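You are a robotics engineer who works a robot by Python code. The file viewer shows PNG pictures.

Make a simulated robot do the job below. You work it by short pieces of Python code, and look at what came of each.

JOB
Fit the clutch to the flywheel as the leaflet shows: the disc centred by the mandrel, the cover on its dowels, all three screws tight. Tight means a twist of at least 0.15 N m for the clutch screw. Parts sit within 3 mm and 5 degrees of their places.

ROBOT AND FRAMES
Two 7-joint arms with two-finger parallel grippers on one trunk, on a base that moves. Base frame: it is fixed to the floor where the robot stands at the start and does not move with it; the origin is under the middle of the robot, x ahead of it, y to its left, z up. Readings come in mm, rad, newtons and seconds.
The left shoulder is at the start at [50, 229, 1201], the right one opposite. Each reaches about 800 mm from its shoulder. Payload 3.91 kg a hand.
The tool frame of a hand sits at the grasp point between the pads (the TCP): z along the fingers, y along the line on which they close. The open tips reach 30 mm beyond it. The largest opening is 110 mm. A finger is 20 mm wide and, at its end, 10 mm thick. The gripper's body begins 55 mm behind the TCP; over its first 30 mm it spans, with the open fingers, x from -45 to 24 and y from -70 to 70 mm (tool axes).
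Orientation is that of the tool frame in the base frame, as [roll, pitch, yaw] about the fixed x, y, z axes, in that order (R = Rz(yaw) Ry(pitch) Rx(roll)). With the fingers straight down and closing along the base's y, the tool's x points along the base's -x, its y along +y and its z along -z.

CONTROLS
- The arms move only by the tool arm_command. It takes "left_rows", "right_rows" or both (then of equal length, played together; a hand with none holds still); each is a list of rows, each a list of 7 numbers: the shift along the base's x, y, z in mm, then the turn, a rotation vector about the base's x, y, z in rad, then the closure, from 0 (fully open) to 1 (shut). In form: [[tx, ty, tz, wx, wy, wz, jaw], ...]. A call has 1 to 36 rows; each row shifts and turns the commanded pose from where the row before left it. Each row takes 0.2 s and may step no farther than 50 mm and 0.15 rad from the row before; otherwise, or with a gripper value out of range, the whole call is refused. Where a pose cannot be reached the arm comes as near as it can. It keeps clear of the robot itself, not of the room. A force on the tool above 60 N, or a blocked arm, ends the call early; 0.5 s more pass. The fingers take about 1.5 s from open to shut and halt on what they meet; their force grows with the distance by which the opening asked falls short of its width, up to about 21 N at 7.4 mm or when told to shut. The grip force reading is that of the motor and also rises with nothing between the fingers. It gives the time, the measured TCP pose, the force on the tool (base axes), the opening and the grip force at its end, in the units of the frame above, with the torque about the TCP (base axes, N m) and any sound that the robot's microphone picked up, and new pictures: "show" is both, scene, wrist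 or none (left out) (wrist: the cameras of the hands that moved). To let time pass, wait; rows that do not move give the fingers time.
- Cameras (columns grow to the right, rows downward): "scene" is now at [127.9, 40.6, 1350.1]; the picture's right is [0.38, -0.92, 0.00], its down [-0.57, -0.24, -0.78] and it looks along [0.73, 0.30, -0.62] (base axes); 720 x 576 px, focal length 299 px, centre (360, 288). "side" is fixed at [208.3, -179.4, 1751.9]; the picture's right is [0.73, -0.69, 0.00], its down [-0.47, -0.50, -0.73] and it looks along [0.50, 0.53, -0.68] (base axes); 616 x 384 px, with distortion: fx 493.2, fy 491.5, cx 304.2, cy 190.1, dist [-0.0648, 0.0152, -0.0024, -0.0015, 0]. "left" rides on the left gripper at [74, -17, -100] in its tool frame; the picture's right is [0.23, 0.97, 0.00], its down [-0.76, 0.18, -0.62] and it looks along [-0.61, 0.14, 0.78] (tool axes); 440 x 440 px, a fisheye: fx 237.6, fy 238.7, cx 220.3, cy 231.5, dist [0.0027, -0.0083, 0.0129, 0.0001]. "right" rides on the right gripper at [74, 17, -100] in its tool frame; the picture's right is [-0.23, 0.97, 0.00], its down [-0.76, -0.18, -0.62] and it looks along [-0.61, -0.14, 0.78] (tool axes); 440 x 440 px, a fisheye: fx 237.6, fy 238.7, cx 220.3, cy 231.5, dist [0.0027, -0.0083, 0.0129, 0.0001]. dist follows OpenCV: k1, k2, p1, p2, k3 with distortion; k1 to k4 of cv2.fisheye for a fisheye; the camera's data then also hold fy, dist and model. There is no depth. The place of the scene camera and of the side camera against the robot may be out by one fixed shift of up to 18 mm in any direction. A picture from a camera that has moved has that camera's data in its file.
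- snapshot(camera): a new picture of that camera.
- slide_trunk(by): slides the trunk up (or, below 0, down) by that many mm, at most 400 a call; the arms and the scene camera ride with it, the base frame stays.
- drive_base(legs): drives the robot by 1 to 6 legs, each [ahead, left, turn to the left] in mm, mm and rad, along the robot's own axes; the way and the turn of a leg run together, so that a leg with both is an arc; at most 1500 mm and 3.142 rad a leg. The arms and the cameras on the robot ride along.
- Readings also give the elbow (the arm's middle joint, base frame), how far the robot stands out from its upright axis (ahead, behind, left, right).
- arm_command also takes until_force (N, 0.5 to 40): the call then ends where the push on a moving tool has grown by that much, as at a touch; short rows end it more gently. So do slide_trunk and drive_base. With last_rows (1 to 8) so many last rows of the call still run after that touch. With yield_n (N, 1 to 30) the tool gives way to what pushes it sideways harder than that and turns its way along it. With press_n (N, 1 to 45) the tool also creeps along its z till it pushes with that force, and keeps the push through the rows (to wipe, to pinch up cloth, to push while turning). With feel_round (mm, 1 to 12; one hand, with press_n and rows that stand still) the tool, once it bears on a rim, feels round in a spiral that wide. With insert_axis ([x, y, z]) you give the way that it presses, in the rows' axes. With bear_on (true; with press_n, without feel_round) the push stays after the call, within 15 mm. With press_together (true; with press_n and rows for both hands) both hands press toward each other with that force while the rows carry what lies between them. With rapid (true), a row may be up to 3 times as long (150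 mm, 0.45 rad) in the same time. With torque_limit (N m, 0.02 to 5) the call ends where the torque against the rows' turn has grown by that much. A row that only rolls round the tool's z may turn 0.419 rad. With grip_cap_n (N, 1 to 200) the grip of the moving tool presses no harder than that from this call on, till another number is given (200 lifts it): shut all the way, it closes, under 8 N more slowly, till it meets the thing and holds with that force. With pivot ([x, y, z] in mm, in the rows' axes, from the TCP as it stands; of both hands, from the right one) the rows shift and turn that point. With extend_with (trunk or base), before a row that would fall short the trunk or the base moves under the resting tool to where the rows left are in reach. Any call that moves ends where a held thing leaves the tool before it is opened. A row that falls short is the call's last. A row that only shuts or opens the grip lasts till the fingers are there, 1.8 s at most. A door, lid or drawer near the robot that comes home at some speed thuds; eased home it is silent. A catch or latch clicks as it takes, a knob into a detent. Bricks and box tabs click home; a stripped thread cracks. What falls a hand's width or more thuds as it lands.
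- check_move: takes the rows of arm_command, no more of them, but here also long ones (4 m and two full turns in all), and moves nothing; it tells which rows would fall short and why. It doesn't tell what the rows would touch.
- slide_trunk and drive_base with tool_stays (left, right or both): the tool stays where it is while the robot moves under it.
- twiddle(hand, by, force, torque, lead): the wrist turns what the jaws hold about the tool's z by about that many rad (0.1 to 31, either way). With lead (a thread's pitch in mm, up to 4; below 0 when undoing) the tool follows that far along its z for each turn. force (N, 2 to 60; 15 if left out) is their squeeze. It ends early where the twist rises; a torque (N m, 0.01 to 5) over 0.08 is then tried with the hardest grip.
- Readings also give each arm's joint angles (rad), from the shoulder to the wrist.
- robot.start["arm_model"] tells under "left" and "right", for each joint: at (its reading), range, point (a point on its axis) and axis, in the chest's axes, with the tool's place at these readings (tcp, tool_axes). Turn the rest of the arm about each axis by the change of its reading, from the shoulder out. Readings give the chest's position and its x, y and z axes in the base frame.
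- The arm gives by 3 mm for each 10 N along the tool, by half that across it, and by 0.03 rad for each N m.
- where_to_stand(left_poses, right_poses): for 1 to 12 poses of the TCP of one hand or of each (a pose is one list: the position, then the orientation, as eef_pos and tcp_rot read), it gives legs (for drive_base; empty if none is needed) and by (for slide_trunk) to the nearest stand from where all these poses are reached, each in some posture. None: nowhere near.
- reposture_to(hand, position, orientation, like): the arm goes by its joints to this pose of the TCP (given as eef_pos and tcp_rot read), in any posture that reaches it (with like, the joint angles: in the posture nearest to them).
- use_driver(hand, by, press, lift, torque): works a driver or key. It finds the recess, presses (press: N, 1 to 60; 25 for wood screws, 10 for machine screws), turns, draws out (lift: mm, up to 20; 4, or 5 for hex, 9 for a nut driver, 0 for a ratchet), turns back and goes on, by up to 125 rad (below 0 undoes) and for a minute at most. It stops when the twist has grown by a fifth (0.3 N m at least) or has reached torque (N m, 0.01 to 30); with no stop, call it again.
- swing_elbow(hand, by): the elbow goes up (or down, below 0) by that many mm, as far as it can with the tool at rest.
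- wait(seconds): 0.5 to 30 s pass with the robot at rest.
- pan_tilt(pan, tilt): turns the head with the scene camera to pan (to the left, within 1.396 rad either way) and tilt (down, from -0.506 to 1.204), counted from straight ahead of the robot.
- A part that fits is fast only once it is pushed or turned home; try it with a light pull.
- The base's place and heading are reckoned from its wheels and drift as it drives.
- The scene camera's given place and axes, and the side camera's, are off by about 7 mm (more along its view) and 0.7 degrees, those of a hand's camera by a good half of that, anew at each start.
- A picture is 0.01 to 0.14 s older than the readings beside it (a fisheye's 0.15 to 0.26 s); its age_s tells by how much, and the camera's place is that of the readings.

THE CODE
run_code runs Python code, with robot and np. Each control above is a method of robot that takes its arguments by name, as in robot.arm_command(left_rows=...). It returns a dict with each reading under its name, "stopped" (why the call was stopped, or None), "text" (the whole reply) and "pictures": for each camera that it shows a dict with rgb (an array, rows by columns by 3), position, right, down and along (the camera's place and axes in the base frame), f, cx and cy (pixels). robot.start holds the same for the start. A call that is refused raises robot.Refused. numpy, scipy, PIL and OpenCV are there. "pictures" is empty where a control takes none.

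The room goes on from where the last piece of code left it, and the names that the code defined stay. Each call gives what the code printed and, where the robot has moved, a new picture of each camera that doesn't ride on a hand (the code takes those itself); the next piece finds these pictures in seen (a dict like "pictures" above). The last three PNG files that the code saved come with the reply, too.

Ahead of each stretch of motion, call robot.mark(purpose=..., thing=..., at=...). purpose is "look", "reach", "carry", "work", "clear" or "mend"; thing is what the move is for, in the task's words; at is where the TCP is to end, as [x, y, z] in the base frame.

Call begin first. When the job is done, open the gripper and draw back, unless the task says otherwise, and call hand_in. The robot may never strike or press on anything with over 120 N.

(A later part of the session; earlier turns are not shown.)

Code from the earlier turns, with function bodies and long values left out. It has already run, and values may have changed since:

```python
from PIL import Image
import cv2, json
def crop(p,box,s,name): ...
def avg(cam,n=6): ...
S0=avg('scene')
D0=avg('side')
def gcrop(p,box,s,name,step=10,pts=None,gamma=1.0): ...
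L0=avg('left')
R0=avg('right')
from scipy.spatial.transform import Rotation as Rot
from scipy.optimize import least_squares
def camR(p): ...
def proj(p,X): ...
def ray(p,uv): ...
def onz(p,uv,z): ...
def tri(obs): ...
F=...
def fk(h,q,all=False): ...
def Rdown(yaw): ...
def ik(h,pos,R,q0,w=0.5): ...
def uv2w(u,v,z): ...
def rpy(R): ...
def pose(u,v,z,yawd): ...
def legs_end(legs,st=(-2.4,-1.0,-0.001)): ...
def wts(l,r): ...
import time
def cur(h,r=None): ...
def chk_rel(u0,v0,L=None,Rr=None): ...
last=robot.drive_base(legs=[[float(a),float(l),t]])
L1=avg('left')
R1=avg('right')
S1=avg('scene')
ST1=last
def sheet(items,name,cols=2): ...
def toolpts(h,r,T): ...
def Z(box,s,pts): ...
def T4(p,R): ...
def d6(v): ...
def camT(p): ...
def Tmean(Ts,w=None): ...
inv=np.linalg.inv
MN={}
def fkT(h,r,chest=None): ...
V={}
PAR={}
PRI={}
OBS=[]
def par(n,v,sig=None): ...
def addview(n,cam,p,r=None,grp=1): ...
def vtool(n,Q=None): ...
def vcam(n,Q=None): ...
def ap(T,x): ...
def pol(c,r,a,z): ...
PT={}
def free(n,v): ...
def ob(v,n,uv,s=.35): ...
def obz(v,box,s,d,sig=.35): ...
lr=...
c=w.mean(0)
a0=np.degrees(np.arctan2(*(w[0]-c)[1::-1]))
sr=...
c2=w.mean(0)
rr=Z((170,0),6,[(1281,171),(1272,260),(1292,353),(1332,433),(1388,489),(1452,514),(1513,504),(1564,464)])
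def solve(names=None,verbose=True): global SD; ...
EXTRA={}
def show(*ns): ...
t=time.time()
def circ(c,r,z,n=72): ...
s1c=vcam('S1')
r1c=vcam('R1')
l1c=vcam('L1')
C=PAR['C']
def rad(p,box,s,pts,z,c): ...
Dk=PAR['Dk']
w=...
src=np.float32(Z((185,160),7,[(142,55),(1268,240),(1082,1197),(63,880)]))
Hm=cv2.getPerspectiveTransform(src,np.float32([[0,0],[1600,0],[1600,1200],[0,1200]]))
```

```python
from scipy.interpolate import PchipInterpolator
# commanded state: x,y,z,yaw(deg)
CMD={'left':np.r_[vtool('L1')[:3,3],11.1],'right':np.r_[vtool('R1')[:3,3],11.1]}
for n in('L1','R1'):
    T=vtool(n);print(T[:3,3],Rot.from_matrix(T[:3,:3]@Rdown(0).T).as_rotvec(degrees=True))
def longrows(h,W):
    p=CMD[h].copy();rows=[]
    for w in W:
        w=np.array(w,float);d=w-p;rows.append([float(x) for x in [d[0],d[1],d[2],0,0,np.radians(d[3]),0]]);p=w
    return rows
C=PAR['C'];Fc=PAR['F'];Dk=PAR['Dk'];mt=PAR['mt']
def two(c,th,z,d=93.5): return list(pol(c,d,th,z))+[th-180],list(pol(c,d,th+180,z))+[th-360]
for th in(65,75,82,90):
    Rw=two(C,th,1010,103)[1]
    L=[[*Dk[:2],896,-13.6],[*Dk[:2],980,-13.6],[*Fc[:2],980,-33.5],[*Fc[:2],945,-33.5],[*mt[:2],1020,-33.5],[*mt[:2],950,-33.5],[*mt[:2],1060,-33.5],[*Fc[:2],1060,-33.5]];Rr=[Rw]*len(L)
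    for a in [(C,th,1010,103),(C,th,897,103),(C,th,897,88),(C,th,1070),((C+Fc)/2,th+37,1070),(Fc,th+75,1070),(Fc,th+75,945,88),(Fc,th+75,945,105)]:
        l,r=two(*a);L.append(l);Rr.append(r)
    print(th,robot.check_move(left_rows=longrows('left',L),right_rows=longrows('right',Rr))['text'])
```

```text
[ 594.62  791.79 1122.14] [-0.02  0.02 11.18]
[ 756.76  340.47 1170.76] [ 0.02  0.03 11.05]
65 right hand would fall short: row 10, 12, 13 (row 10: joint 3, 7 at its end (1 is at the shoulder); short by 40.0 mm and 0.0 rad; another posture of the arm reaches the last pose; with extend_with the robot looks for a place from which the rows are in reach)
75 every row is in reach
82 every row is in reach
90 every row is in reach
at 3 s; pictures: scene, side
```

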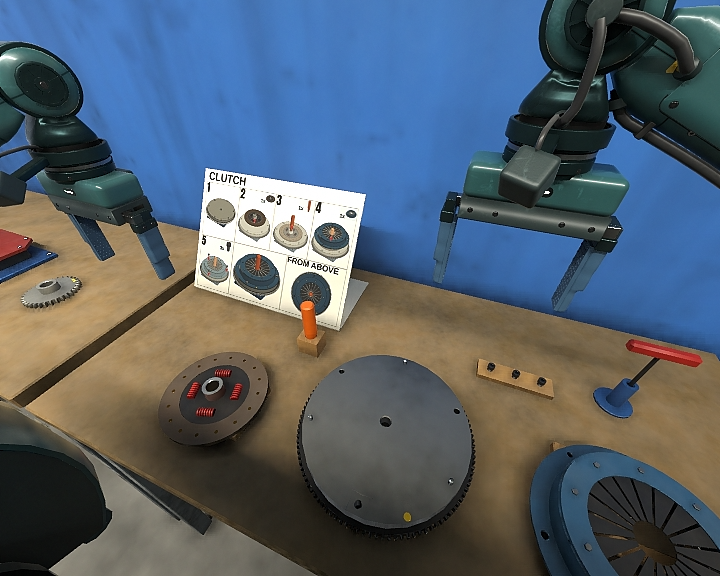

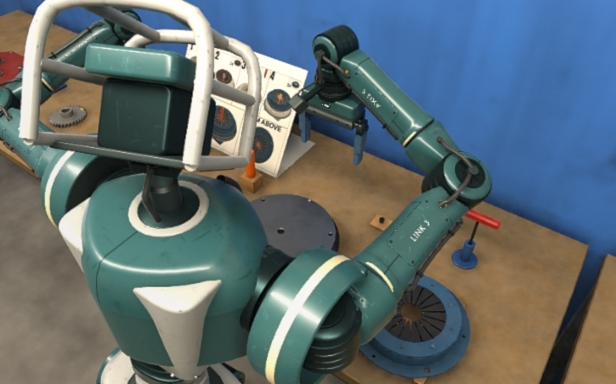

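```python
JAW={'left':0.,'right':0.};YAW={'left':11.1,'right':11.1}
def jw(w): return float(np.clip(1-w/110,0,1))
def meas(h,r=None):
    r=r or last;return Tmean([T4(*cur(h,r)),fkT(h,r)])
def yawof(R,near):
    y=np.degrees(np.arctan2(-R[1,0],-R[0,0]));return y+360*round((near-y)/360)
def tilt(R):
    y=yawof(R,0);return Rot.from_matrix(R@Rdown(np.radians(y)).T).as_rotvec()
def dense(p0,W,blend):
    P=[np.array(p0,float)]+[np.array(w,float) for w in W];out=[P[0]]
    for i in range(1,len(P)-1):
        a,b,c=P[i-1:i+2];la=np.linalg.norm((b-a)[:3]);lc=np.linalg.norm((c-b)[:3])
        A=b+(a-b)*min(.5,blend/max(la,1e-6));B=b+(c-b)*min(.5,blend/max(lc,1e-6))
        out+=[(1-t)**2*A+2*t*(1-t)*b+t*t*B for t in np.linspace(0,1,12)]
    return np.array(out+[P[-1]])
def mkrows(h,W,n=None,v=40,w=8.0,blend=30,width=None,T=None,level=True,ease=.25):
    T=meas(h) if T is None else T
    p0=np.r_[T[:3,3],yawof(T[:3,:3],YAW[h])];D=dense(p0,W,blend);dd=np.diff(D,axis=0)
    s=np.r_[0,np.cumsum(np.maximum(np.linalg.norm(dd[:,:3],axis=1)/v,np.abs(dd[:,3])/w)+1e-9)]
    nm=max(2,int(np.ceil(s[-1]/(1-ease))))
    if n=='count': return nm
    n=n or nm
    t=(np.arange(n)+.5)/n;vel=np.minimum(1,np.minimum(t,1-t)/ease);u=np.r_[0,np.cumsum(vel)]/vel.sum()*s[-1]
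    Q=np.array([np.interp(u,s,D[:,k]) for k in range(4)]).T
    tl=tilt(T[:3,:3]) if level else np.zeros(3)
    if np.linalg.norm(tl)<.003: tl=np.zeros(3)
    Rs=[Rot.from_rotvec(tl*(1-k/n))*Rot.from_euler('z',Q[k,3],degrees=True) for k in range(n+1)]
    j=JAW[h] if width is None else jw(width)
    return [[float(x) for x in np.r_[Q[k+1,:3]-Q[k,:3],(Rs[k+1]*Rs[k].inv()).as_rotvec(),j]] for k in range(n)]
def brief(r=None,hs=('left','right')):
    r=r or last;print('t',r['time'],'stopped:',r['stopped'],'chest',r['chest position'])
    for h in hs:
        T=meas(h,r);print(h,T[:3,3],'yaw %.2f'%yawof(T[:3,:3],YAW[h]),'tilt',tilt(T[:3,:3])[:2]*1000,'F',r[h+'_force'],'M',r[h+'_wrist_torque'],'w',r[h+'_width'],'g',r[h+'_gripper_force'],'q',r[h+'_joint angles'])
    ex=[l for l in r['text'].split('\n') if not l.startswith(('time','left_','right_','trunk travel','robot x','stands out','chest','head pan'))]
    if ex: print('  >>',ex)
def send(rows,**kw):
    global last
    last=robot.arm_command(**{h+'_rows':r for h,r in rows.items()},**kw)
    for h,r in rows.items():
        JAW[h]=r[-1][6];YAW[h]=yawof(meas(h)[:3,:3],YAW[h]+np.degrees(sum(x[5] for x in r))*(1 if not last['stopped'] else .5))
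    brief(hs=list(rows));return last
def go(left=None,right=None,lw=None,rw=None,opts={},**kw):
    sp={h:(W,wd) for h,W,wd in(('left',left,lw),('right',right,rw)) if W is not None}
    n=max(mkrows(h,W,'count',**kw) for h,(W,wd) in sp.items())
    return send({h:mkrows(h,W,n,width=wd,**kw) for h,(W,wd) in sp.items()},**opts)
def mark(p,t,at): robot.mark(purpose=p,thing=t,at=[float(x) for x in at[:3]])
def look(n,cam,k=4):
    time.sleep(.3);p=avg(cam,k);addview(n,cam,p,last);return p
mark('reach','disc',[*Dk[:2],896])
go(left=[[*Dk[:2],990,-13.6],[*Dk[:2],930,-13.6]],lw=56,right=[[725,20,1090,-110]])
L2=look('L2','left');R2=look('R2','right')
gcrop(L2,(0,0,440,330),3.5,'a.png',step=20,pts=proj(vcam('L2'),np.vstack([circ(Dk,17.5,882.2,36)]+[PT['dr%d'%i](PAR) for i in range(16)])))
gcrop(R2,(0,0,440,330),3.5,'b.png',step=20,pts=proj(vcam('R2'),np.vstack([PT[k](PAR) for k in PT if k[0]=='c'])))
```

```text
t 7.6 stopped: None chest [349.1, 261.2, 1201.4]
left [582.71 700.24 929.88] yaw -13.55 tilt [-3.11 -0.46] F [0.7, -0.2, 0.1] M [0.02, 0.02, 0.03] w 56.0 g 0.0 q [0.272, 1.585, -0.578, 2.178, 1.407, -1.311, 0.192]
right [ 724.34   20.45 1089.3 ] yaw -110.09 tilt [1.08 0.26] F [-0.5, -0.5, -0.9] M [0.0, 0.02, 0.04] w 109.9 g 0.1 q [1.881, 1.379, -1.602, 2.269, -1.347, 1.74, -0.117]
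  >> ["left joints allow a turn about the tool's z of: [3.142, -2.793]", "right joints allow a turn about the tool's z of: [3.142, -2.793]"]
at 8 s; pictures: scene, side, a.png, b.png
```

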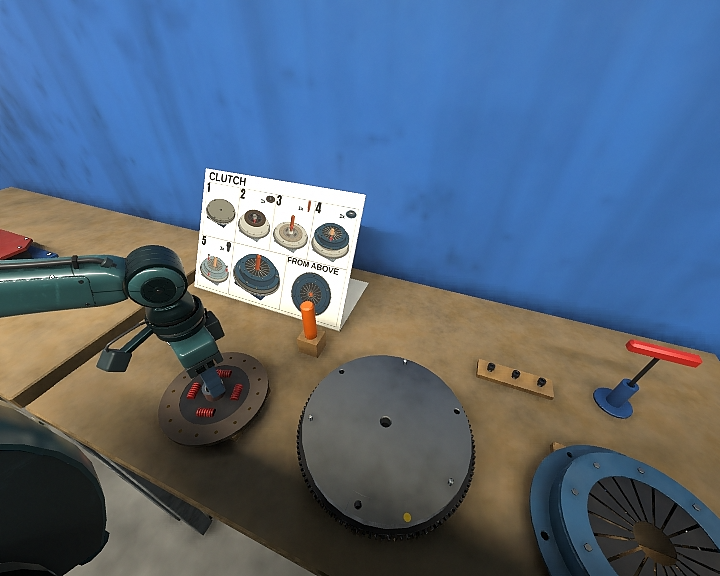

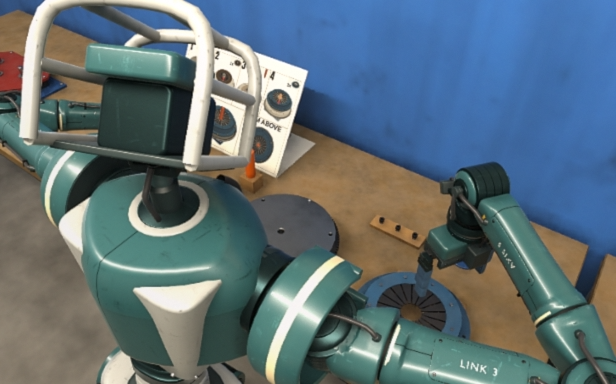

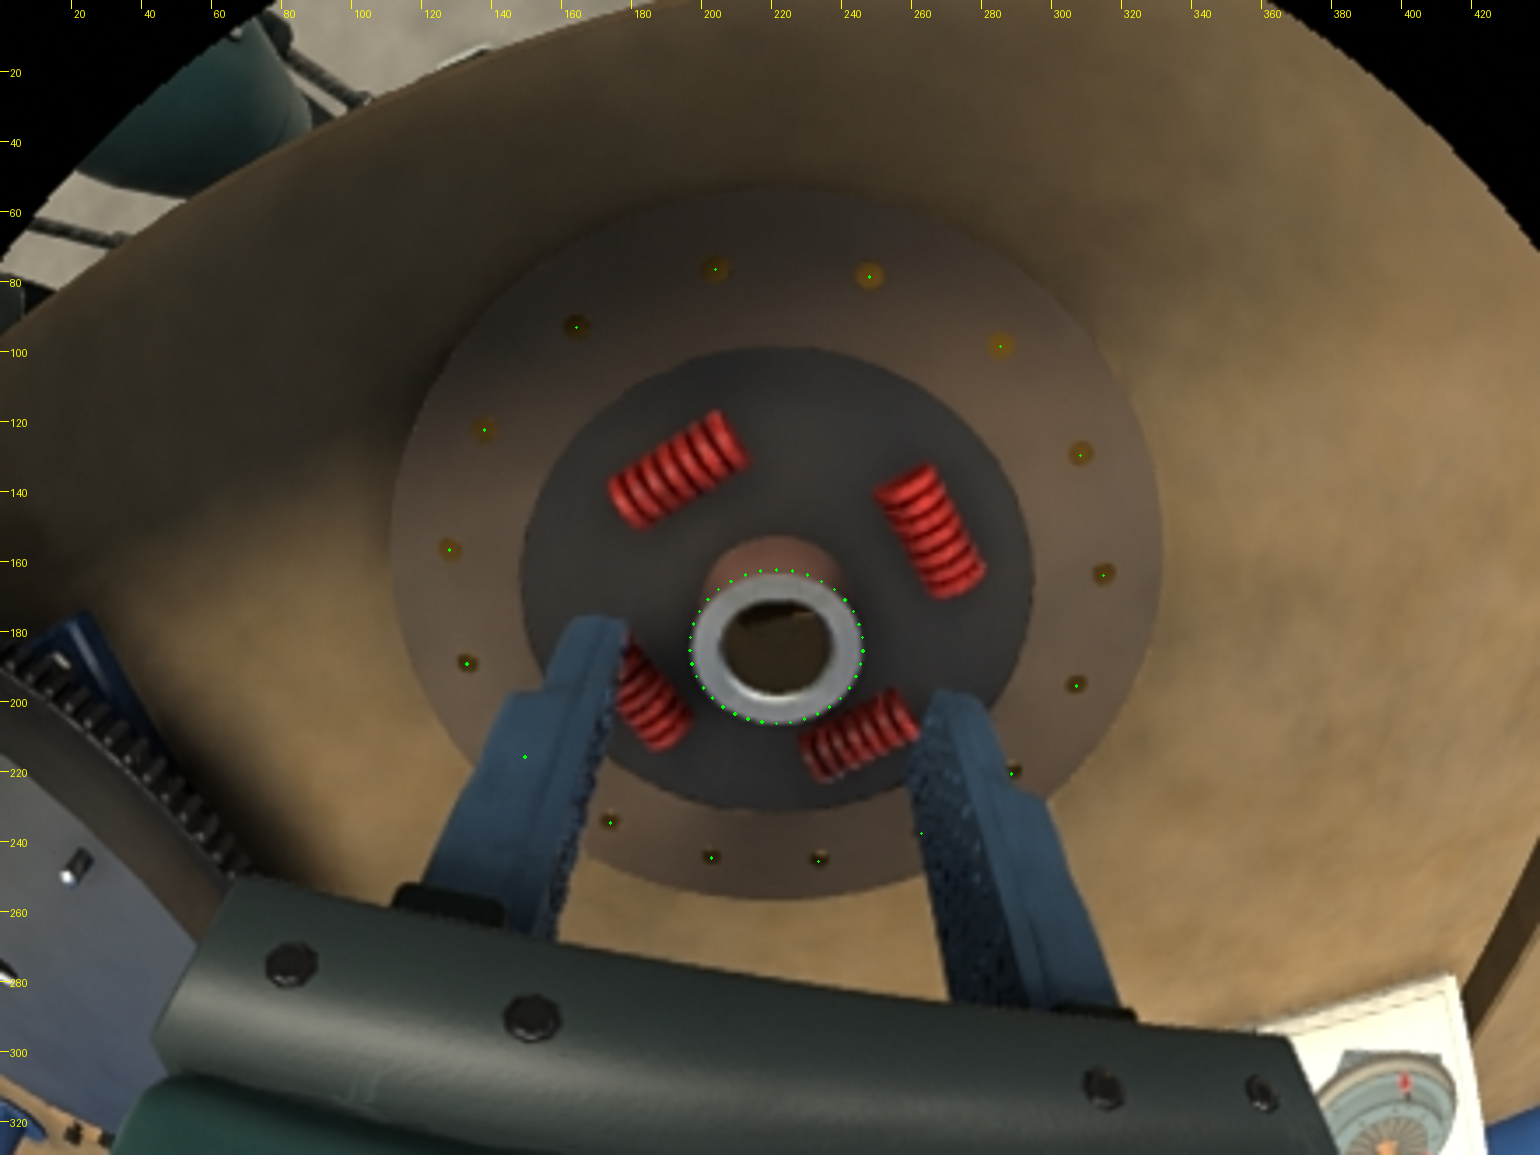

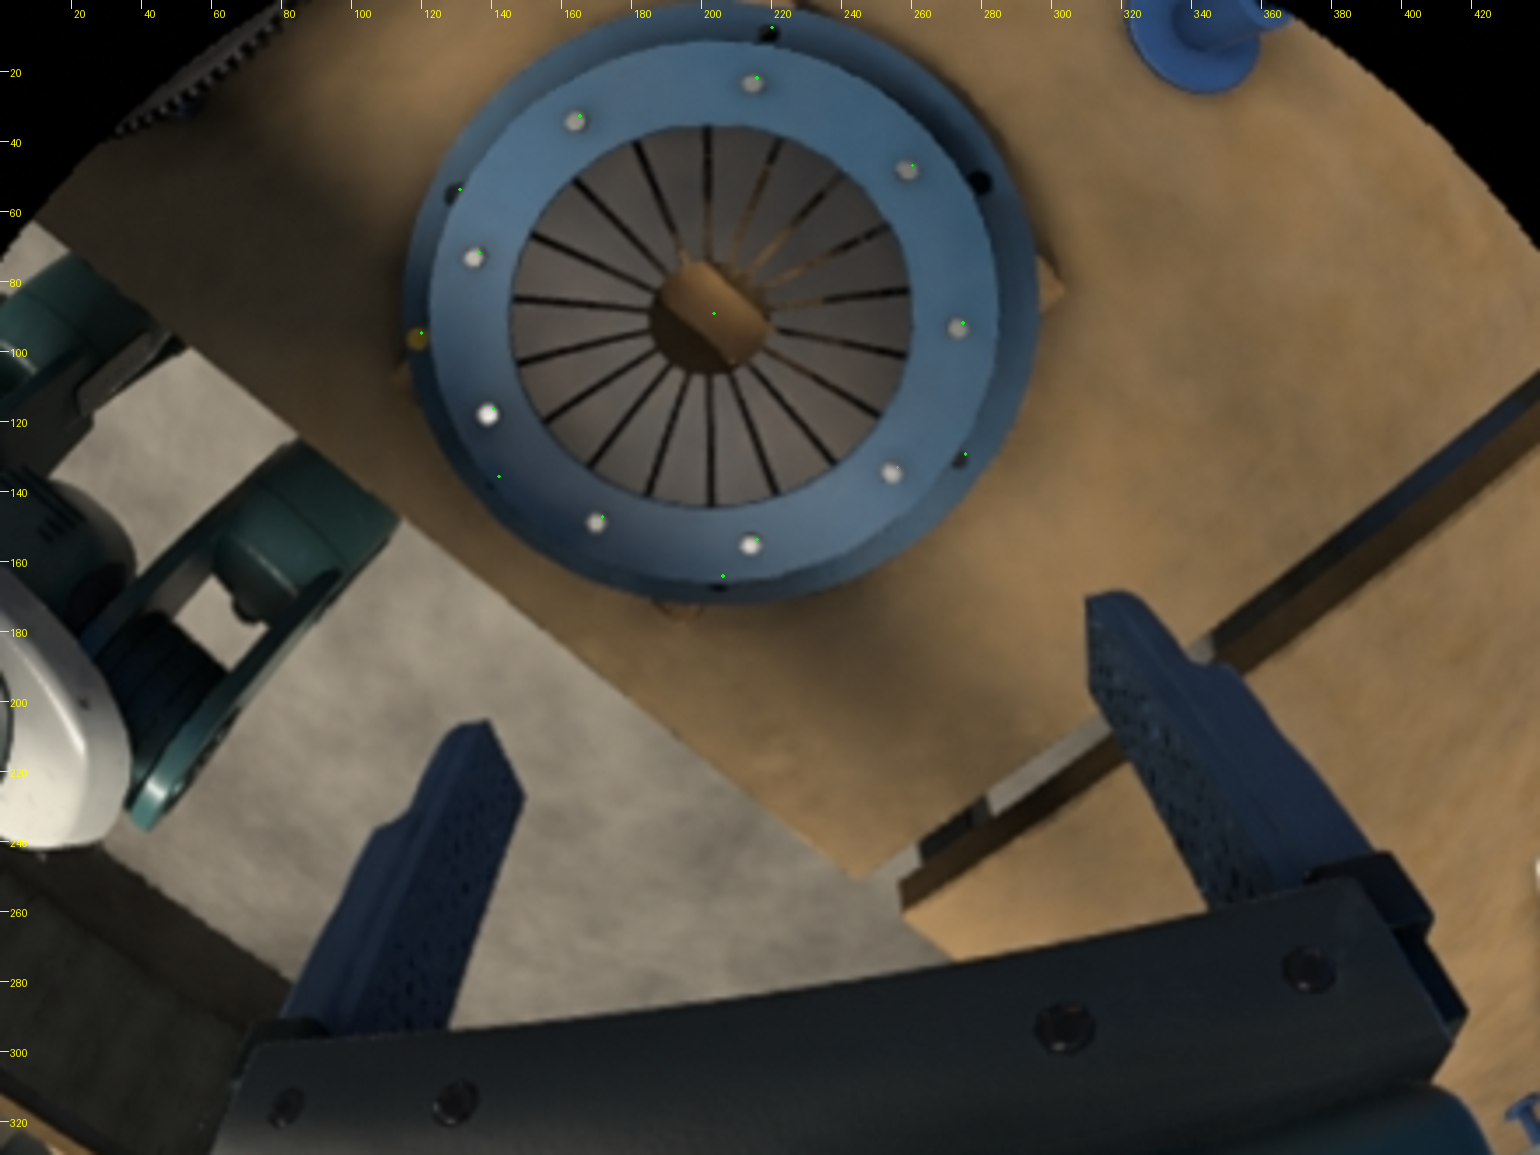

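```python
def blob(p,uv,r,it=3):
    a=np.asarray(p['rgb'],float);c=np.array(uv,float)
    yy,xx=np.mgrid[:a.shape[0],:a.shape[1]]
    for i in range(it):
        d=np.hypot(xx-c[0],yy-c[1]);ring=(d>r)&(d<r+2);ins=d<=r
        bg=np.median(a[ring],0);e=np.linalg.norm(a[ins]-bg,axis=1);m=np.percentile(e,92)
        w=np.clip((e-.3*m)/(.3*m),0,1);c=np.array([(xx[ins]*w).sum(),(yy[ins]*w).sum()])/w.sum()
    return c
def auto(v,names,r,s=.35,lim=3.5):
    p=vcam(v)
    for n in names:
        q=proj(p,PT[n](PAR))[0];c=blob(p,q,r)
        if np.linalg.norm(c-q)<lim: ob(v,n,c,s)
        else: print('skip',n,c-q)
q=proj(vcam('L2'),[PT['dr%d'%i](PAR) for i in range(16)])
hid=np.array([(149.5,215.7),(288.4,220.5),(262.7,237.5)])
auto('L2',['dr%d'%i for i in range(16) if np.linalg.norm(hid-q[i],axis=1).min()>5],6)
obz('L2',(0,0),3.5,dict(hub=(777,650),d2t=(68,877)),.7)
auto('R2',['cr%d'%i for i in range(9)],5)
PT['ch6']=lambda Q:pol(Q['C'],Q['Fr'][0],Q['Ca'][2]-120,Q['C'][2])
obz('R2',(0,0),3.5,dict(cy=(417,339),ch4=(768,34),ch6=(980,183),cc=(709,319)),.5)
EXTRA['ang']=lambda Q:np.r_[Q['Fa'][1:]-Q['Fa'][0]-np.array([-120,120,65,-70,-180,30]),Q['Ca'][[0,1,3,4,5]]-Q['Ca'][2]-np.array([65,120,-70,180,30]),Q['Criv'][1]-Q['Ca'][2]-10]/.05
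EXTRA['rad']=lambda Q:np.r_[Q['Fr']-[113,113,119],Q['Cr']-119,Q['Criv'][0]-85,Q['Dr'][0]-75]/.2
solve();show('m_left','m_right','F','Fa','C','Ca','Criv','Dk','hubz','mt','v_L2','v_R2')
Dk=PAR['Dk'].copy();Fc=PAR['F'].copy()
if np.linalg.norm(Dk-[582.6,699.9,863.5])<2.5:
    rows=mkrows('left',[[*Dk[:2],Dk[2]+32,-13.6]],v=14)
    send({'left':rows+[[0,0,0,0,0,0,1.]]})
    L3=look('L3','left')
    gcrop(L3,(0,0,440,330),3,'a.png',step=20,pts=proj(vcam('L3'),np.vstack([circ(Dk,17.5,PAR['hubz'][0],36)]+[PT['dr%d'%i](PAR) for i in range(16)])))
```

```text
S0 rms 0.13 []
D0 rms 0.17 []
R0 rms 0.13 []
L0 rms 0.14 []
S1 rms 0.24 []
R1 rms 0.22 []
L1 rms 0.22 []
L2 rms 0.16 []
R2 rms 0.20 []
m_left [-0.77 -1.02 -3.76 -2.99  2.71 -2.22] +- [0.38 0.47 0.78 1.99 1.84 1.42]
m_right [-1.97 -0.65 -0.3   2.8  -1.82 -0.19] +- [0.33 0.45 0.75 1.82 1.55 1.22]
F [680.21 413.99 904.77] +- [0.46 0.41 0.89]
Fa [191.36  71.36 311.35 256.35 121.36  11.36 221.36] +- [0.1  0.11 0.11 0.11 0.11 0.11 0.11]
C [732.35  77.66 859.31] +- [0.57 0.49 1.  ]
Ca [181.34 236.34 116.35  46.36 296.35 146.34] +- [0.11 0.11 0.1  0.11 0.11 0.11]
Criv [ 84.94 126.34 894.96] +- [0.13 0.09 0.93]
Dk [582.25 700.14 863.59] +- [0.53 0.44 0.87]
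hubz [882.59] +- [1.01]
mt [767.25 634.05 962.57] +- [0.79 0.83 1.2 ]
v_L2 [-0.01  0.08  0.08 -0.46 -0.1   0.33] +- [0.43 0.41 0.45 1.16 1.15 1.04]
v_R2 [ 0.09  0.46  0.13 -0.6   0.2  -0.77] +- [0.52 0.57 0.51 1.21 1.17 1.14]
t 9.5 stopped: None chest [349.1, 261.3, 1201.4]
left [582.34 699.37 895.71] yaw -13.56 tilt [3.28 3.71] F [-0.2, 2.4, 0.9] M [0.05, 0.07, 0.0] w 33.0 g 20.9 q [0.232, 1.513, -0.618, 2.14, 1.306, -1.286, 0.202]
  >> ["left joints allow a turn about the tool's z of: [3.142, -2.793]"]
at 10 s; pictures: scene, side, a.png
```

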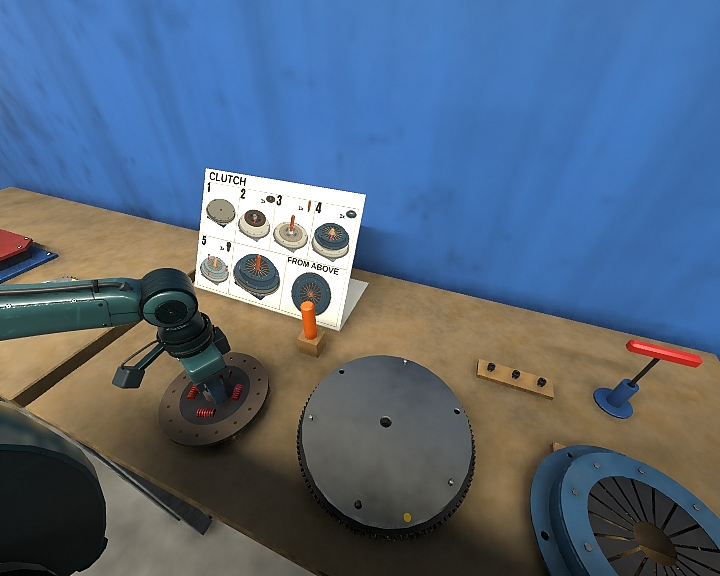

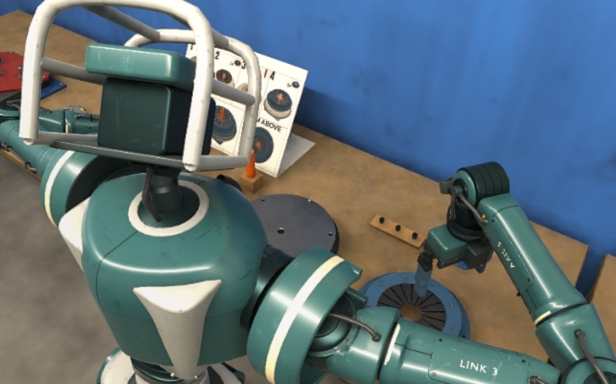

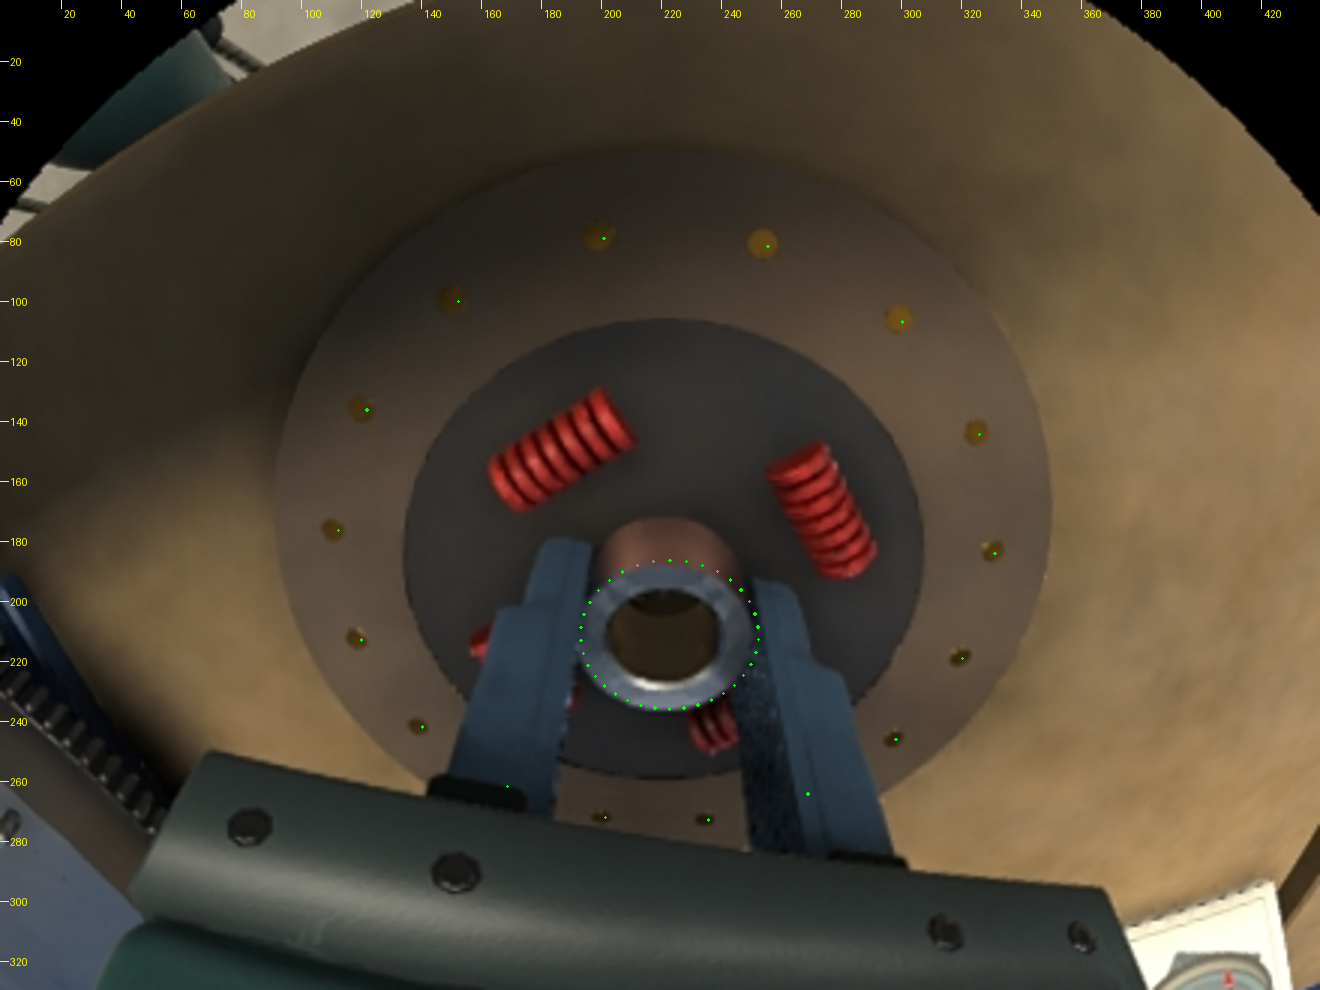

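```python
mark('carry','disc',[*Fc[:2],945])
go(left=[[*Dk[:2],985,-13.6],[*Fc[:2],985,-33.5],[*Fc[:2],956,-33.5]],v=32,blend=25,level=False)
L4=look('L4','left');S4=look('S4','scene')
fp=['h1','h2','h3','d1t','d2t','d3t','fy']
gcrop(L4,(0,0,440,330),3.5,'a.png',step=20,pts=proj(vcam('L4'),[PT[k](PAR) for k in fp]))
gcrop(S4,(285,290,485,550),5,'b.png',pts=proj(vcam('S4'),[PT[k](PAR) for k in fp]))
```

```text
t 13.9 stopped: None chest [349.5, 261.3, 1200.7]
left [679.29 412.46 956.44] yaw -33.66 tilt [-0.21  1.14] F [0.3, -0.4, -6.9] M [0.0, 0.02, -0.03] w 32.9 g 20.9 q [1.225, 0.571, -1.391, 2.093, 1.312, -1.703, 0.696]
  >> ["left joints allow a turn about the tool's z of: [3.665, -2.443]"]
at 14 s; pictures: scene, side, a.png, b.png
```

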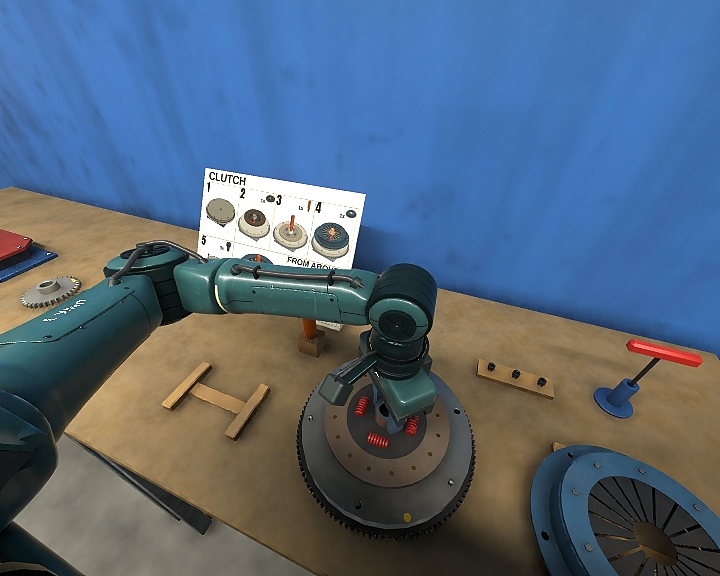

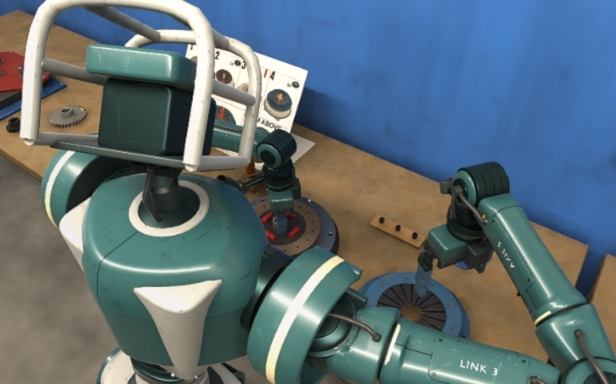

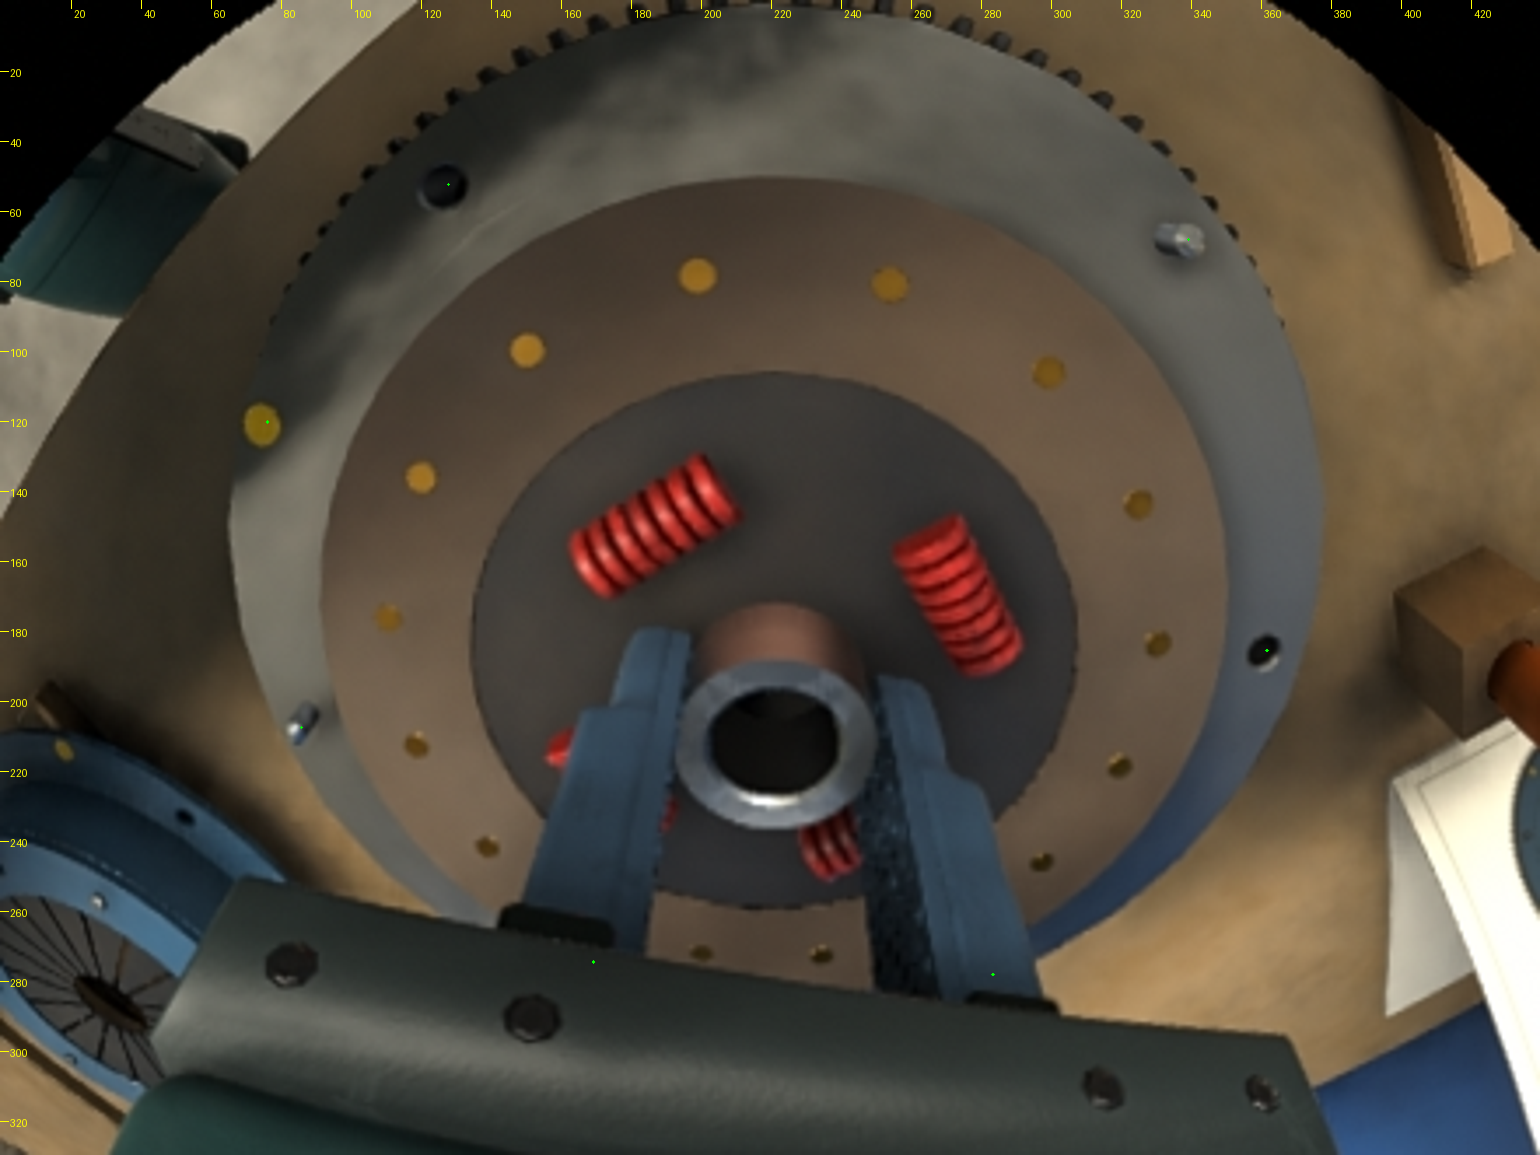

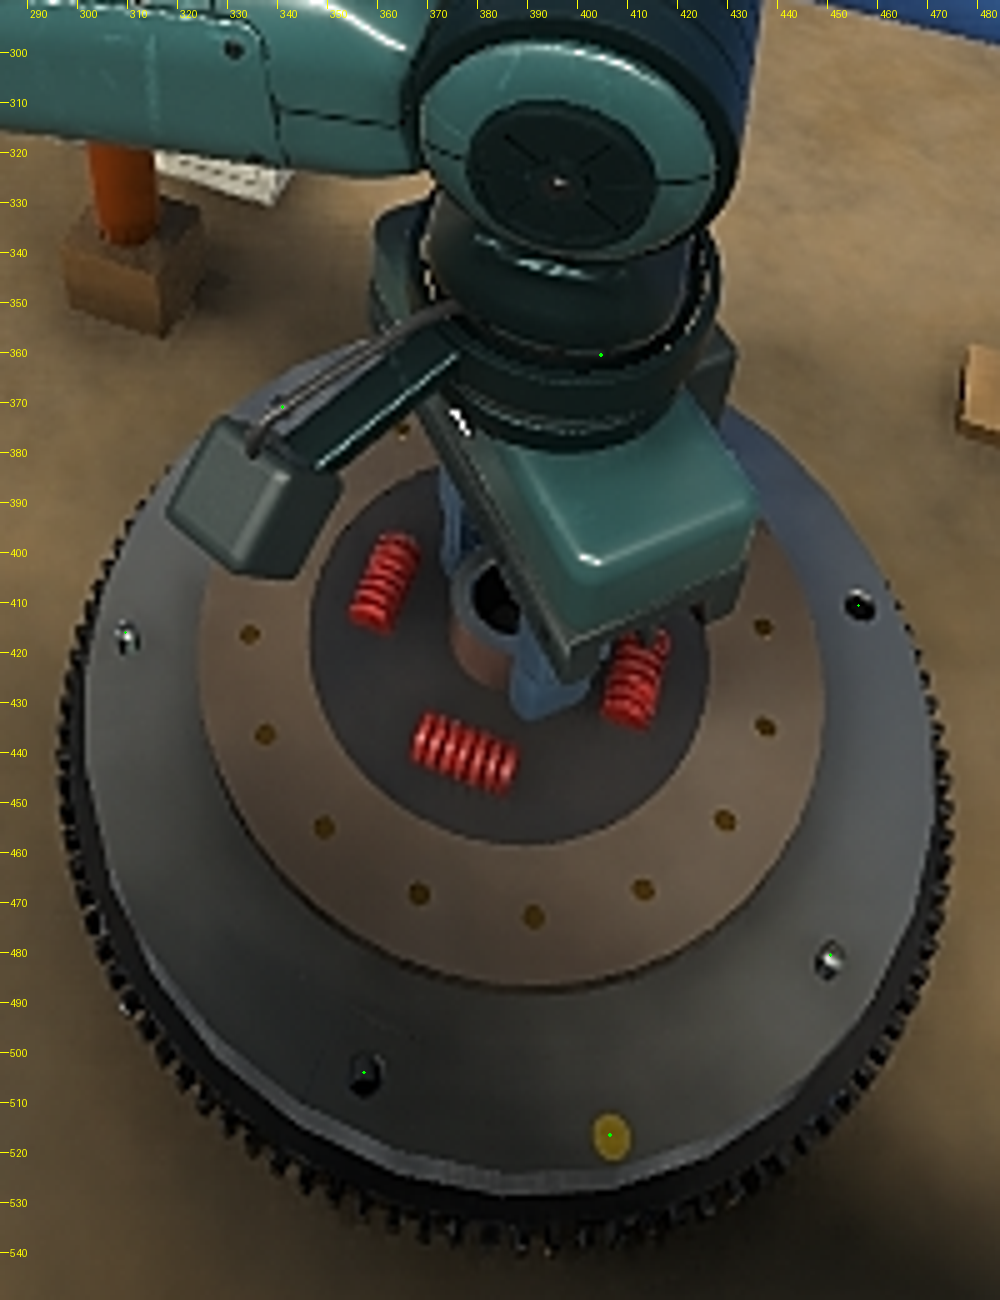

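```python
obz('L4',(0,0),3.5,dict(h1=(443,186),fy=(262,425),h2=(1264,653),cy=(65,749),ch3=(185,818)),.4)
obz('L4',(0,0),3.5,dict(d2t=(1192,239),d1t=(296,732),cr0=(99,902)),.8)
obz('S4',(285,290),5,dict(h1=(365,1074),fy=(612,1137),h3=(860,605)),.4)
T=vtool('L4');par('D4',[T[0,3],T[1,3],T[2,3]-32,0,0,np.radians(-20.1)*1000])
for i in range(16): PT['d4r%d'%i]=lambda Q,i=i:ap(d6(Q['D4']),pol([0,0],Q['Dr'][0],Q['Dr'][1]-22.5*i,0))
def assoc(v,names,pts,r=None,s=.35):
    p=vcam(v);q=proj(p,[PT[n](PAR) for n in names])
    for uv in pts:
        if r: uv=blob(p,uv,r)
        d=np.linalg.norm(q-uv,axis=1);k=d.argmin()
        if d[k]<12: ob(v,names[k],uv,s)
        else: print('no match',uv,d[k])
nm=['d4r%d'%i for i in range(16)]
assoc('L4',nm,Z((0,0),3.5,[(698,276),(890,285),(1049,373),(1138,504),(1158,644),(1119,766),(1042,861),(821,955),(702,953),(487,847),(416,745),(389,617),(421,478),(527,350)]),7)
assoc('S4',nm,Z((285,290),5,[(250,634),(266,735),(324,827),(420,894),(534,916),(644,889),(725,820),(766,726),(764,627)]),3.5)
solve();show('m_left','F','Fa','dh','D4','v_L4','mt','C')
print(PAR['F']-PAR['D4'][:3],ap(inv(vtool('L4')),PAR['D4'][:3]))
```

```text
S0 rms 0.13 []
D0 rms 0.17 []
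R0 rms 0.14 []
L0 rms 0.13 []
S1 rms 0.24 []
R1 rms 0.22 []
L1 rms 0.24 []
L2 rms 0.13 []
R2 rms 0.20 []
L4 rms 0.27 [('d4r10', [0.3, -1.0])]
S4 rms 0.13 []
m_left [-0.87 -1.24 -3.88 -4.25  3.42 -2.35] +- [0.34 0.45 0.76 1.82 1.63 1.26]
F [680.24 413.83 905.09] +- [0.42 0.36 0.82]
Fa [191.37  71.37 311.37 256.37 121.36  11.37 221.38] +- [0.09 0.1  0.1  0.1  0.1  0.1  0.09]
dh [8.09] +- [0.49]
D4 [ 678.78  413.04  924.49   -2.93   -4.79 -349.83] +- [0.45 0.38 0.85 3.06 3.51 1.72]
v_L4 [ 0.27  0.46  0.62 -0.6  -0.3  -0.62] +- [0.39 0.37 0.45 1.15 1.16 1.06]
mt [767.32 633.89 962.81] +- [0.78 0.82 1.18]
C [732.28  77.58 859.49] +- [0.52 0.47 0.93]
[  1.46   0.79 -19.41] [ 0.84  0.03 31.88]
at 14 s; pictures: none, as the robot has not moved
```

```python
def R_(h,d,w=(0,0,0),j=None): return [float(x) for x in [*d,*w,JAW[h] if j is None else j]]
send({'left':[R_('left',[.73,.4,-4])]*2+[R_('left',[0,0,-2])]*4},until_force=6)
print(meas('left')[:3,3]-vtool('L4')[:3,3])
L5=look('L5','left')
gcrop(L5,(0,0,440,330),3.5,'a.png',step=20,pts=proj(vcam('L5'),[PT[k](PAR) for k in fp]))
```

```text
t 15.8 stopped: stopped in row 6 (left hand): the force on the tool changed by as much as was asked; the commanded pose now lies on the row's line, as far along as the tool got chest [349.4, 261.3, 1200.7]
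left [681.48 414.53 944.79] yaw -33.61 tilt [0.55 1.81] F [-0.2, 0.3, -4.5] M [-0.03, -0.03, -0.04] w 32.9 g 20.8 q [1.206, 0.576, -1.407, 2.079, 1.285, -1.684, 0.681]
  >> ["left joints allow a turn about the tool's z of: [3.665, -2.443]", "stopped in row 6 (left hand): the force on the tool changed by as much as was asked; the commanded pose now lies on the row's line, as far along as the tool got"]
[  2.02   2.   -11.58]
at 16 s; pictures: scene, side, a.png
```

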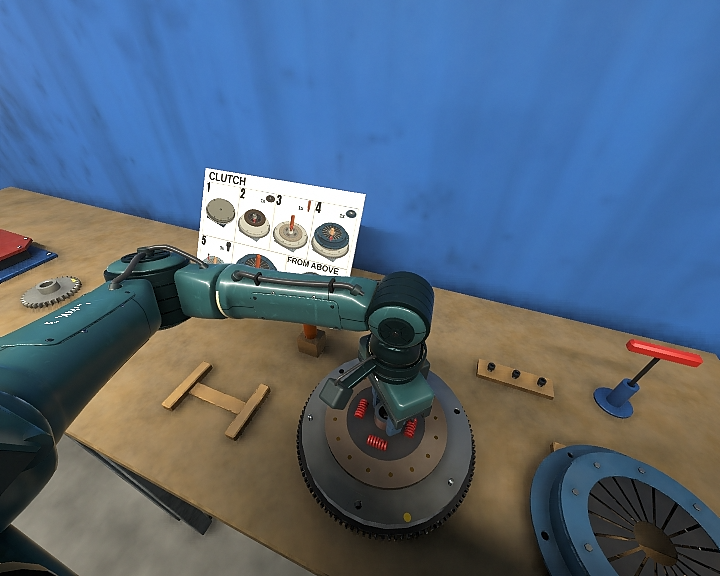

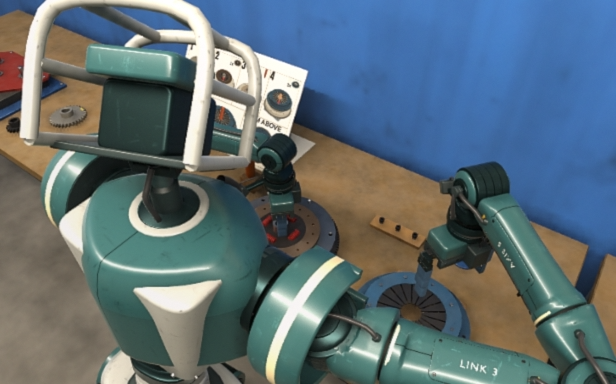

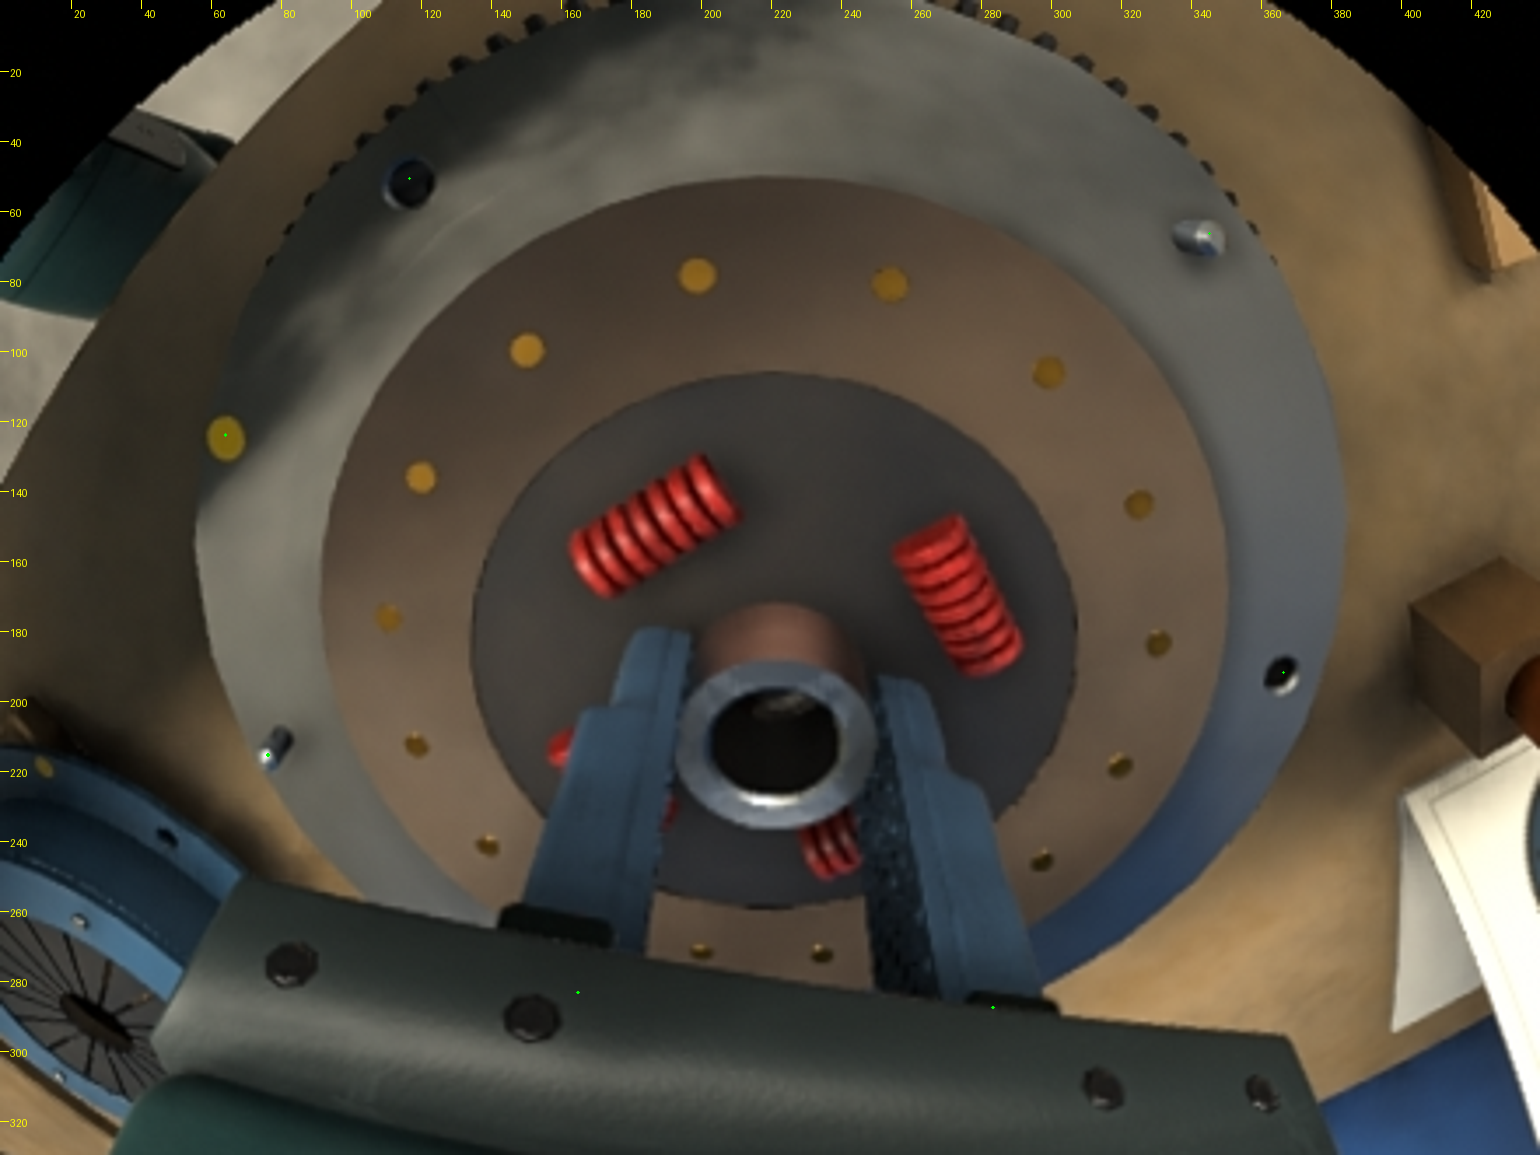

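```python
obz('L5',(0,0),3.5,dict(h1=(409,183),fy=(226,438),h2=(1281,675),cy=(44,767),ch3=(167,838)),.4)
obz('L5',(0,0),3.5,dict(d1t=(267,758),cr0=(81,921)),.8)
par('D5',np.r_[PAR['F']+[0,0,8],PAR['D4'][3:]])
for i in range(16): PT['d5r%d'%i]=lambda Q,i=i:ap(d6(Q['D5']),pol([0,0],Q['Dr'][0],Q['Dr'][1]-22.5*i,0))
nm5=['d5r%d'%i for i in range(16)]
assoc('L5',nm5,Z((0,0),3.5,[(698,276),(890,285),(1049,373),(1138,504),(1158,644),(1119,766),(1042,861),(487,847),(416,745),(389,617),(421,478),(527,350)]),7)
solve(verbose=False);show('F','D5','v_L5')
e=PAR['D5'][:3]-PAR['F'];print(e)
Fc=PAR['F'].copy();mt=PAR['mt'].copy()
if np.linalg.norm(e[:2])<1:
    mark('clear','disc',[*Fc[:2],1015])
    p=meas('left')[:3,3]
    send({'left':[R_('left',[0,0,0],j=jw(50))]})
    mark('reach','mandrel',[*mt[:2],950])
    go(left=[[*p[:2],1020,-33.5],[*mt[:2],1020,-33.5],[*mt[:2],1000,-33.5]],blend=25)
    L6=look('L6','left')
    gcrop(L6,(80,80,360,300),5,'a.png',step=20,pts=proj(vcam('L6'),np.vstack([circ(mt,13,mt[2],36),circ(mt,13,879,36)]+[PT[k](PAR) for k in fp+['b1','b2','b3']])))
```

```text
F [680.32 413.73 905.06] +- [0.4  0.34 0.79]
D5 [ 680.14  414.68  913.22   -0.82    2.59 -348.9 ] +- [0.45 0.37 0.84 3.2  4.36 1.81]
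v_L5 [ 0.53  0.06 -0.05 -0.2   0.28 -0.11] +- [0.36 0.34 0.39 1.09 1.15 0.98]
[-0.18  0.95  8.17]
t 16.5 stopped: None chest [349.1, 261.2, 1200.8]
left [680.49 413.88 944.89] yaw -33.67 tilt [0.87 1.88] F [0.8, 0.4, 0.8] M [0.0, 0.0, 0.01] w 49.8 g 0.1 q [1.204, 0.574, -1.407, 2.08, 1.285, -1.684, 0.682]
  >> ["left joints allow a turn about the tool's z of: [3.665, -2.443]"]
t 19.0 stopped: None chest [349.1, 261.2, 1201.1]
left [768.02 632.64 998.66] yaw -33.68 tilt [0.81 2.82] F [0.6, -0.4, 0.5] M [0.03, 0.02, 0.04] w 49.8 g 0.0 q [1.358, 0.935, -1.321, 1.681, 1.454, -1.663, -0.058]
  >> ["left joints allow a turn about the tool's z of: [2.967, -2.967]"]
at 19 s; pictures: scene, side, a.png
```

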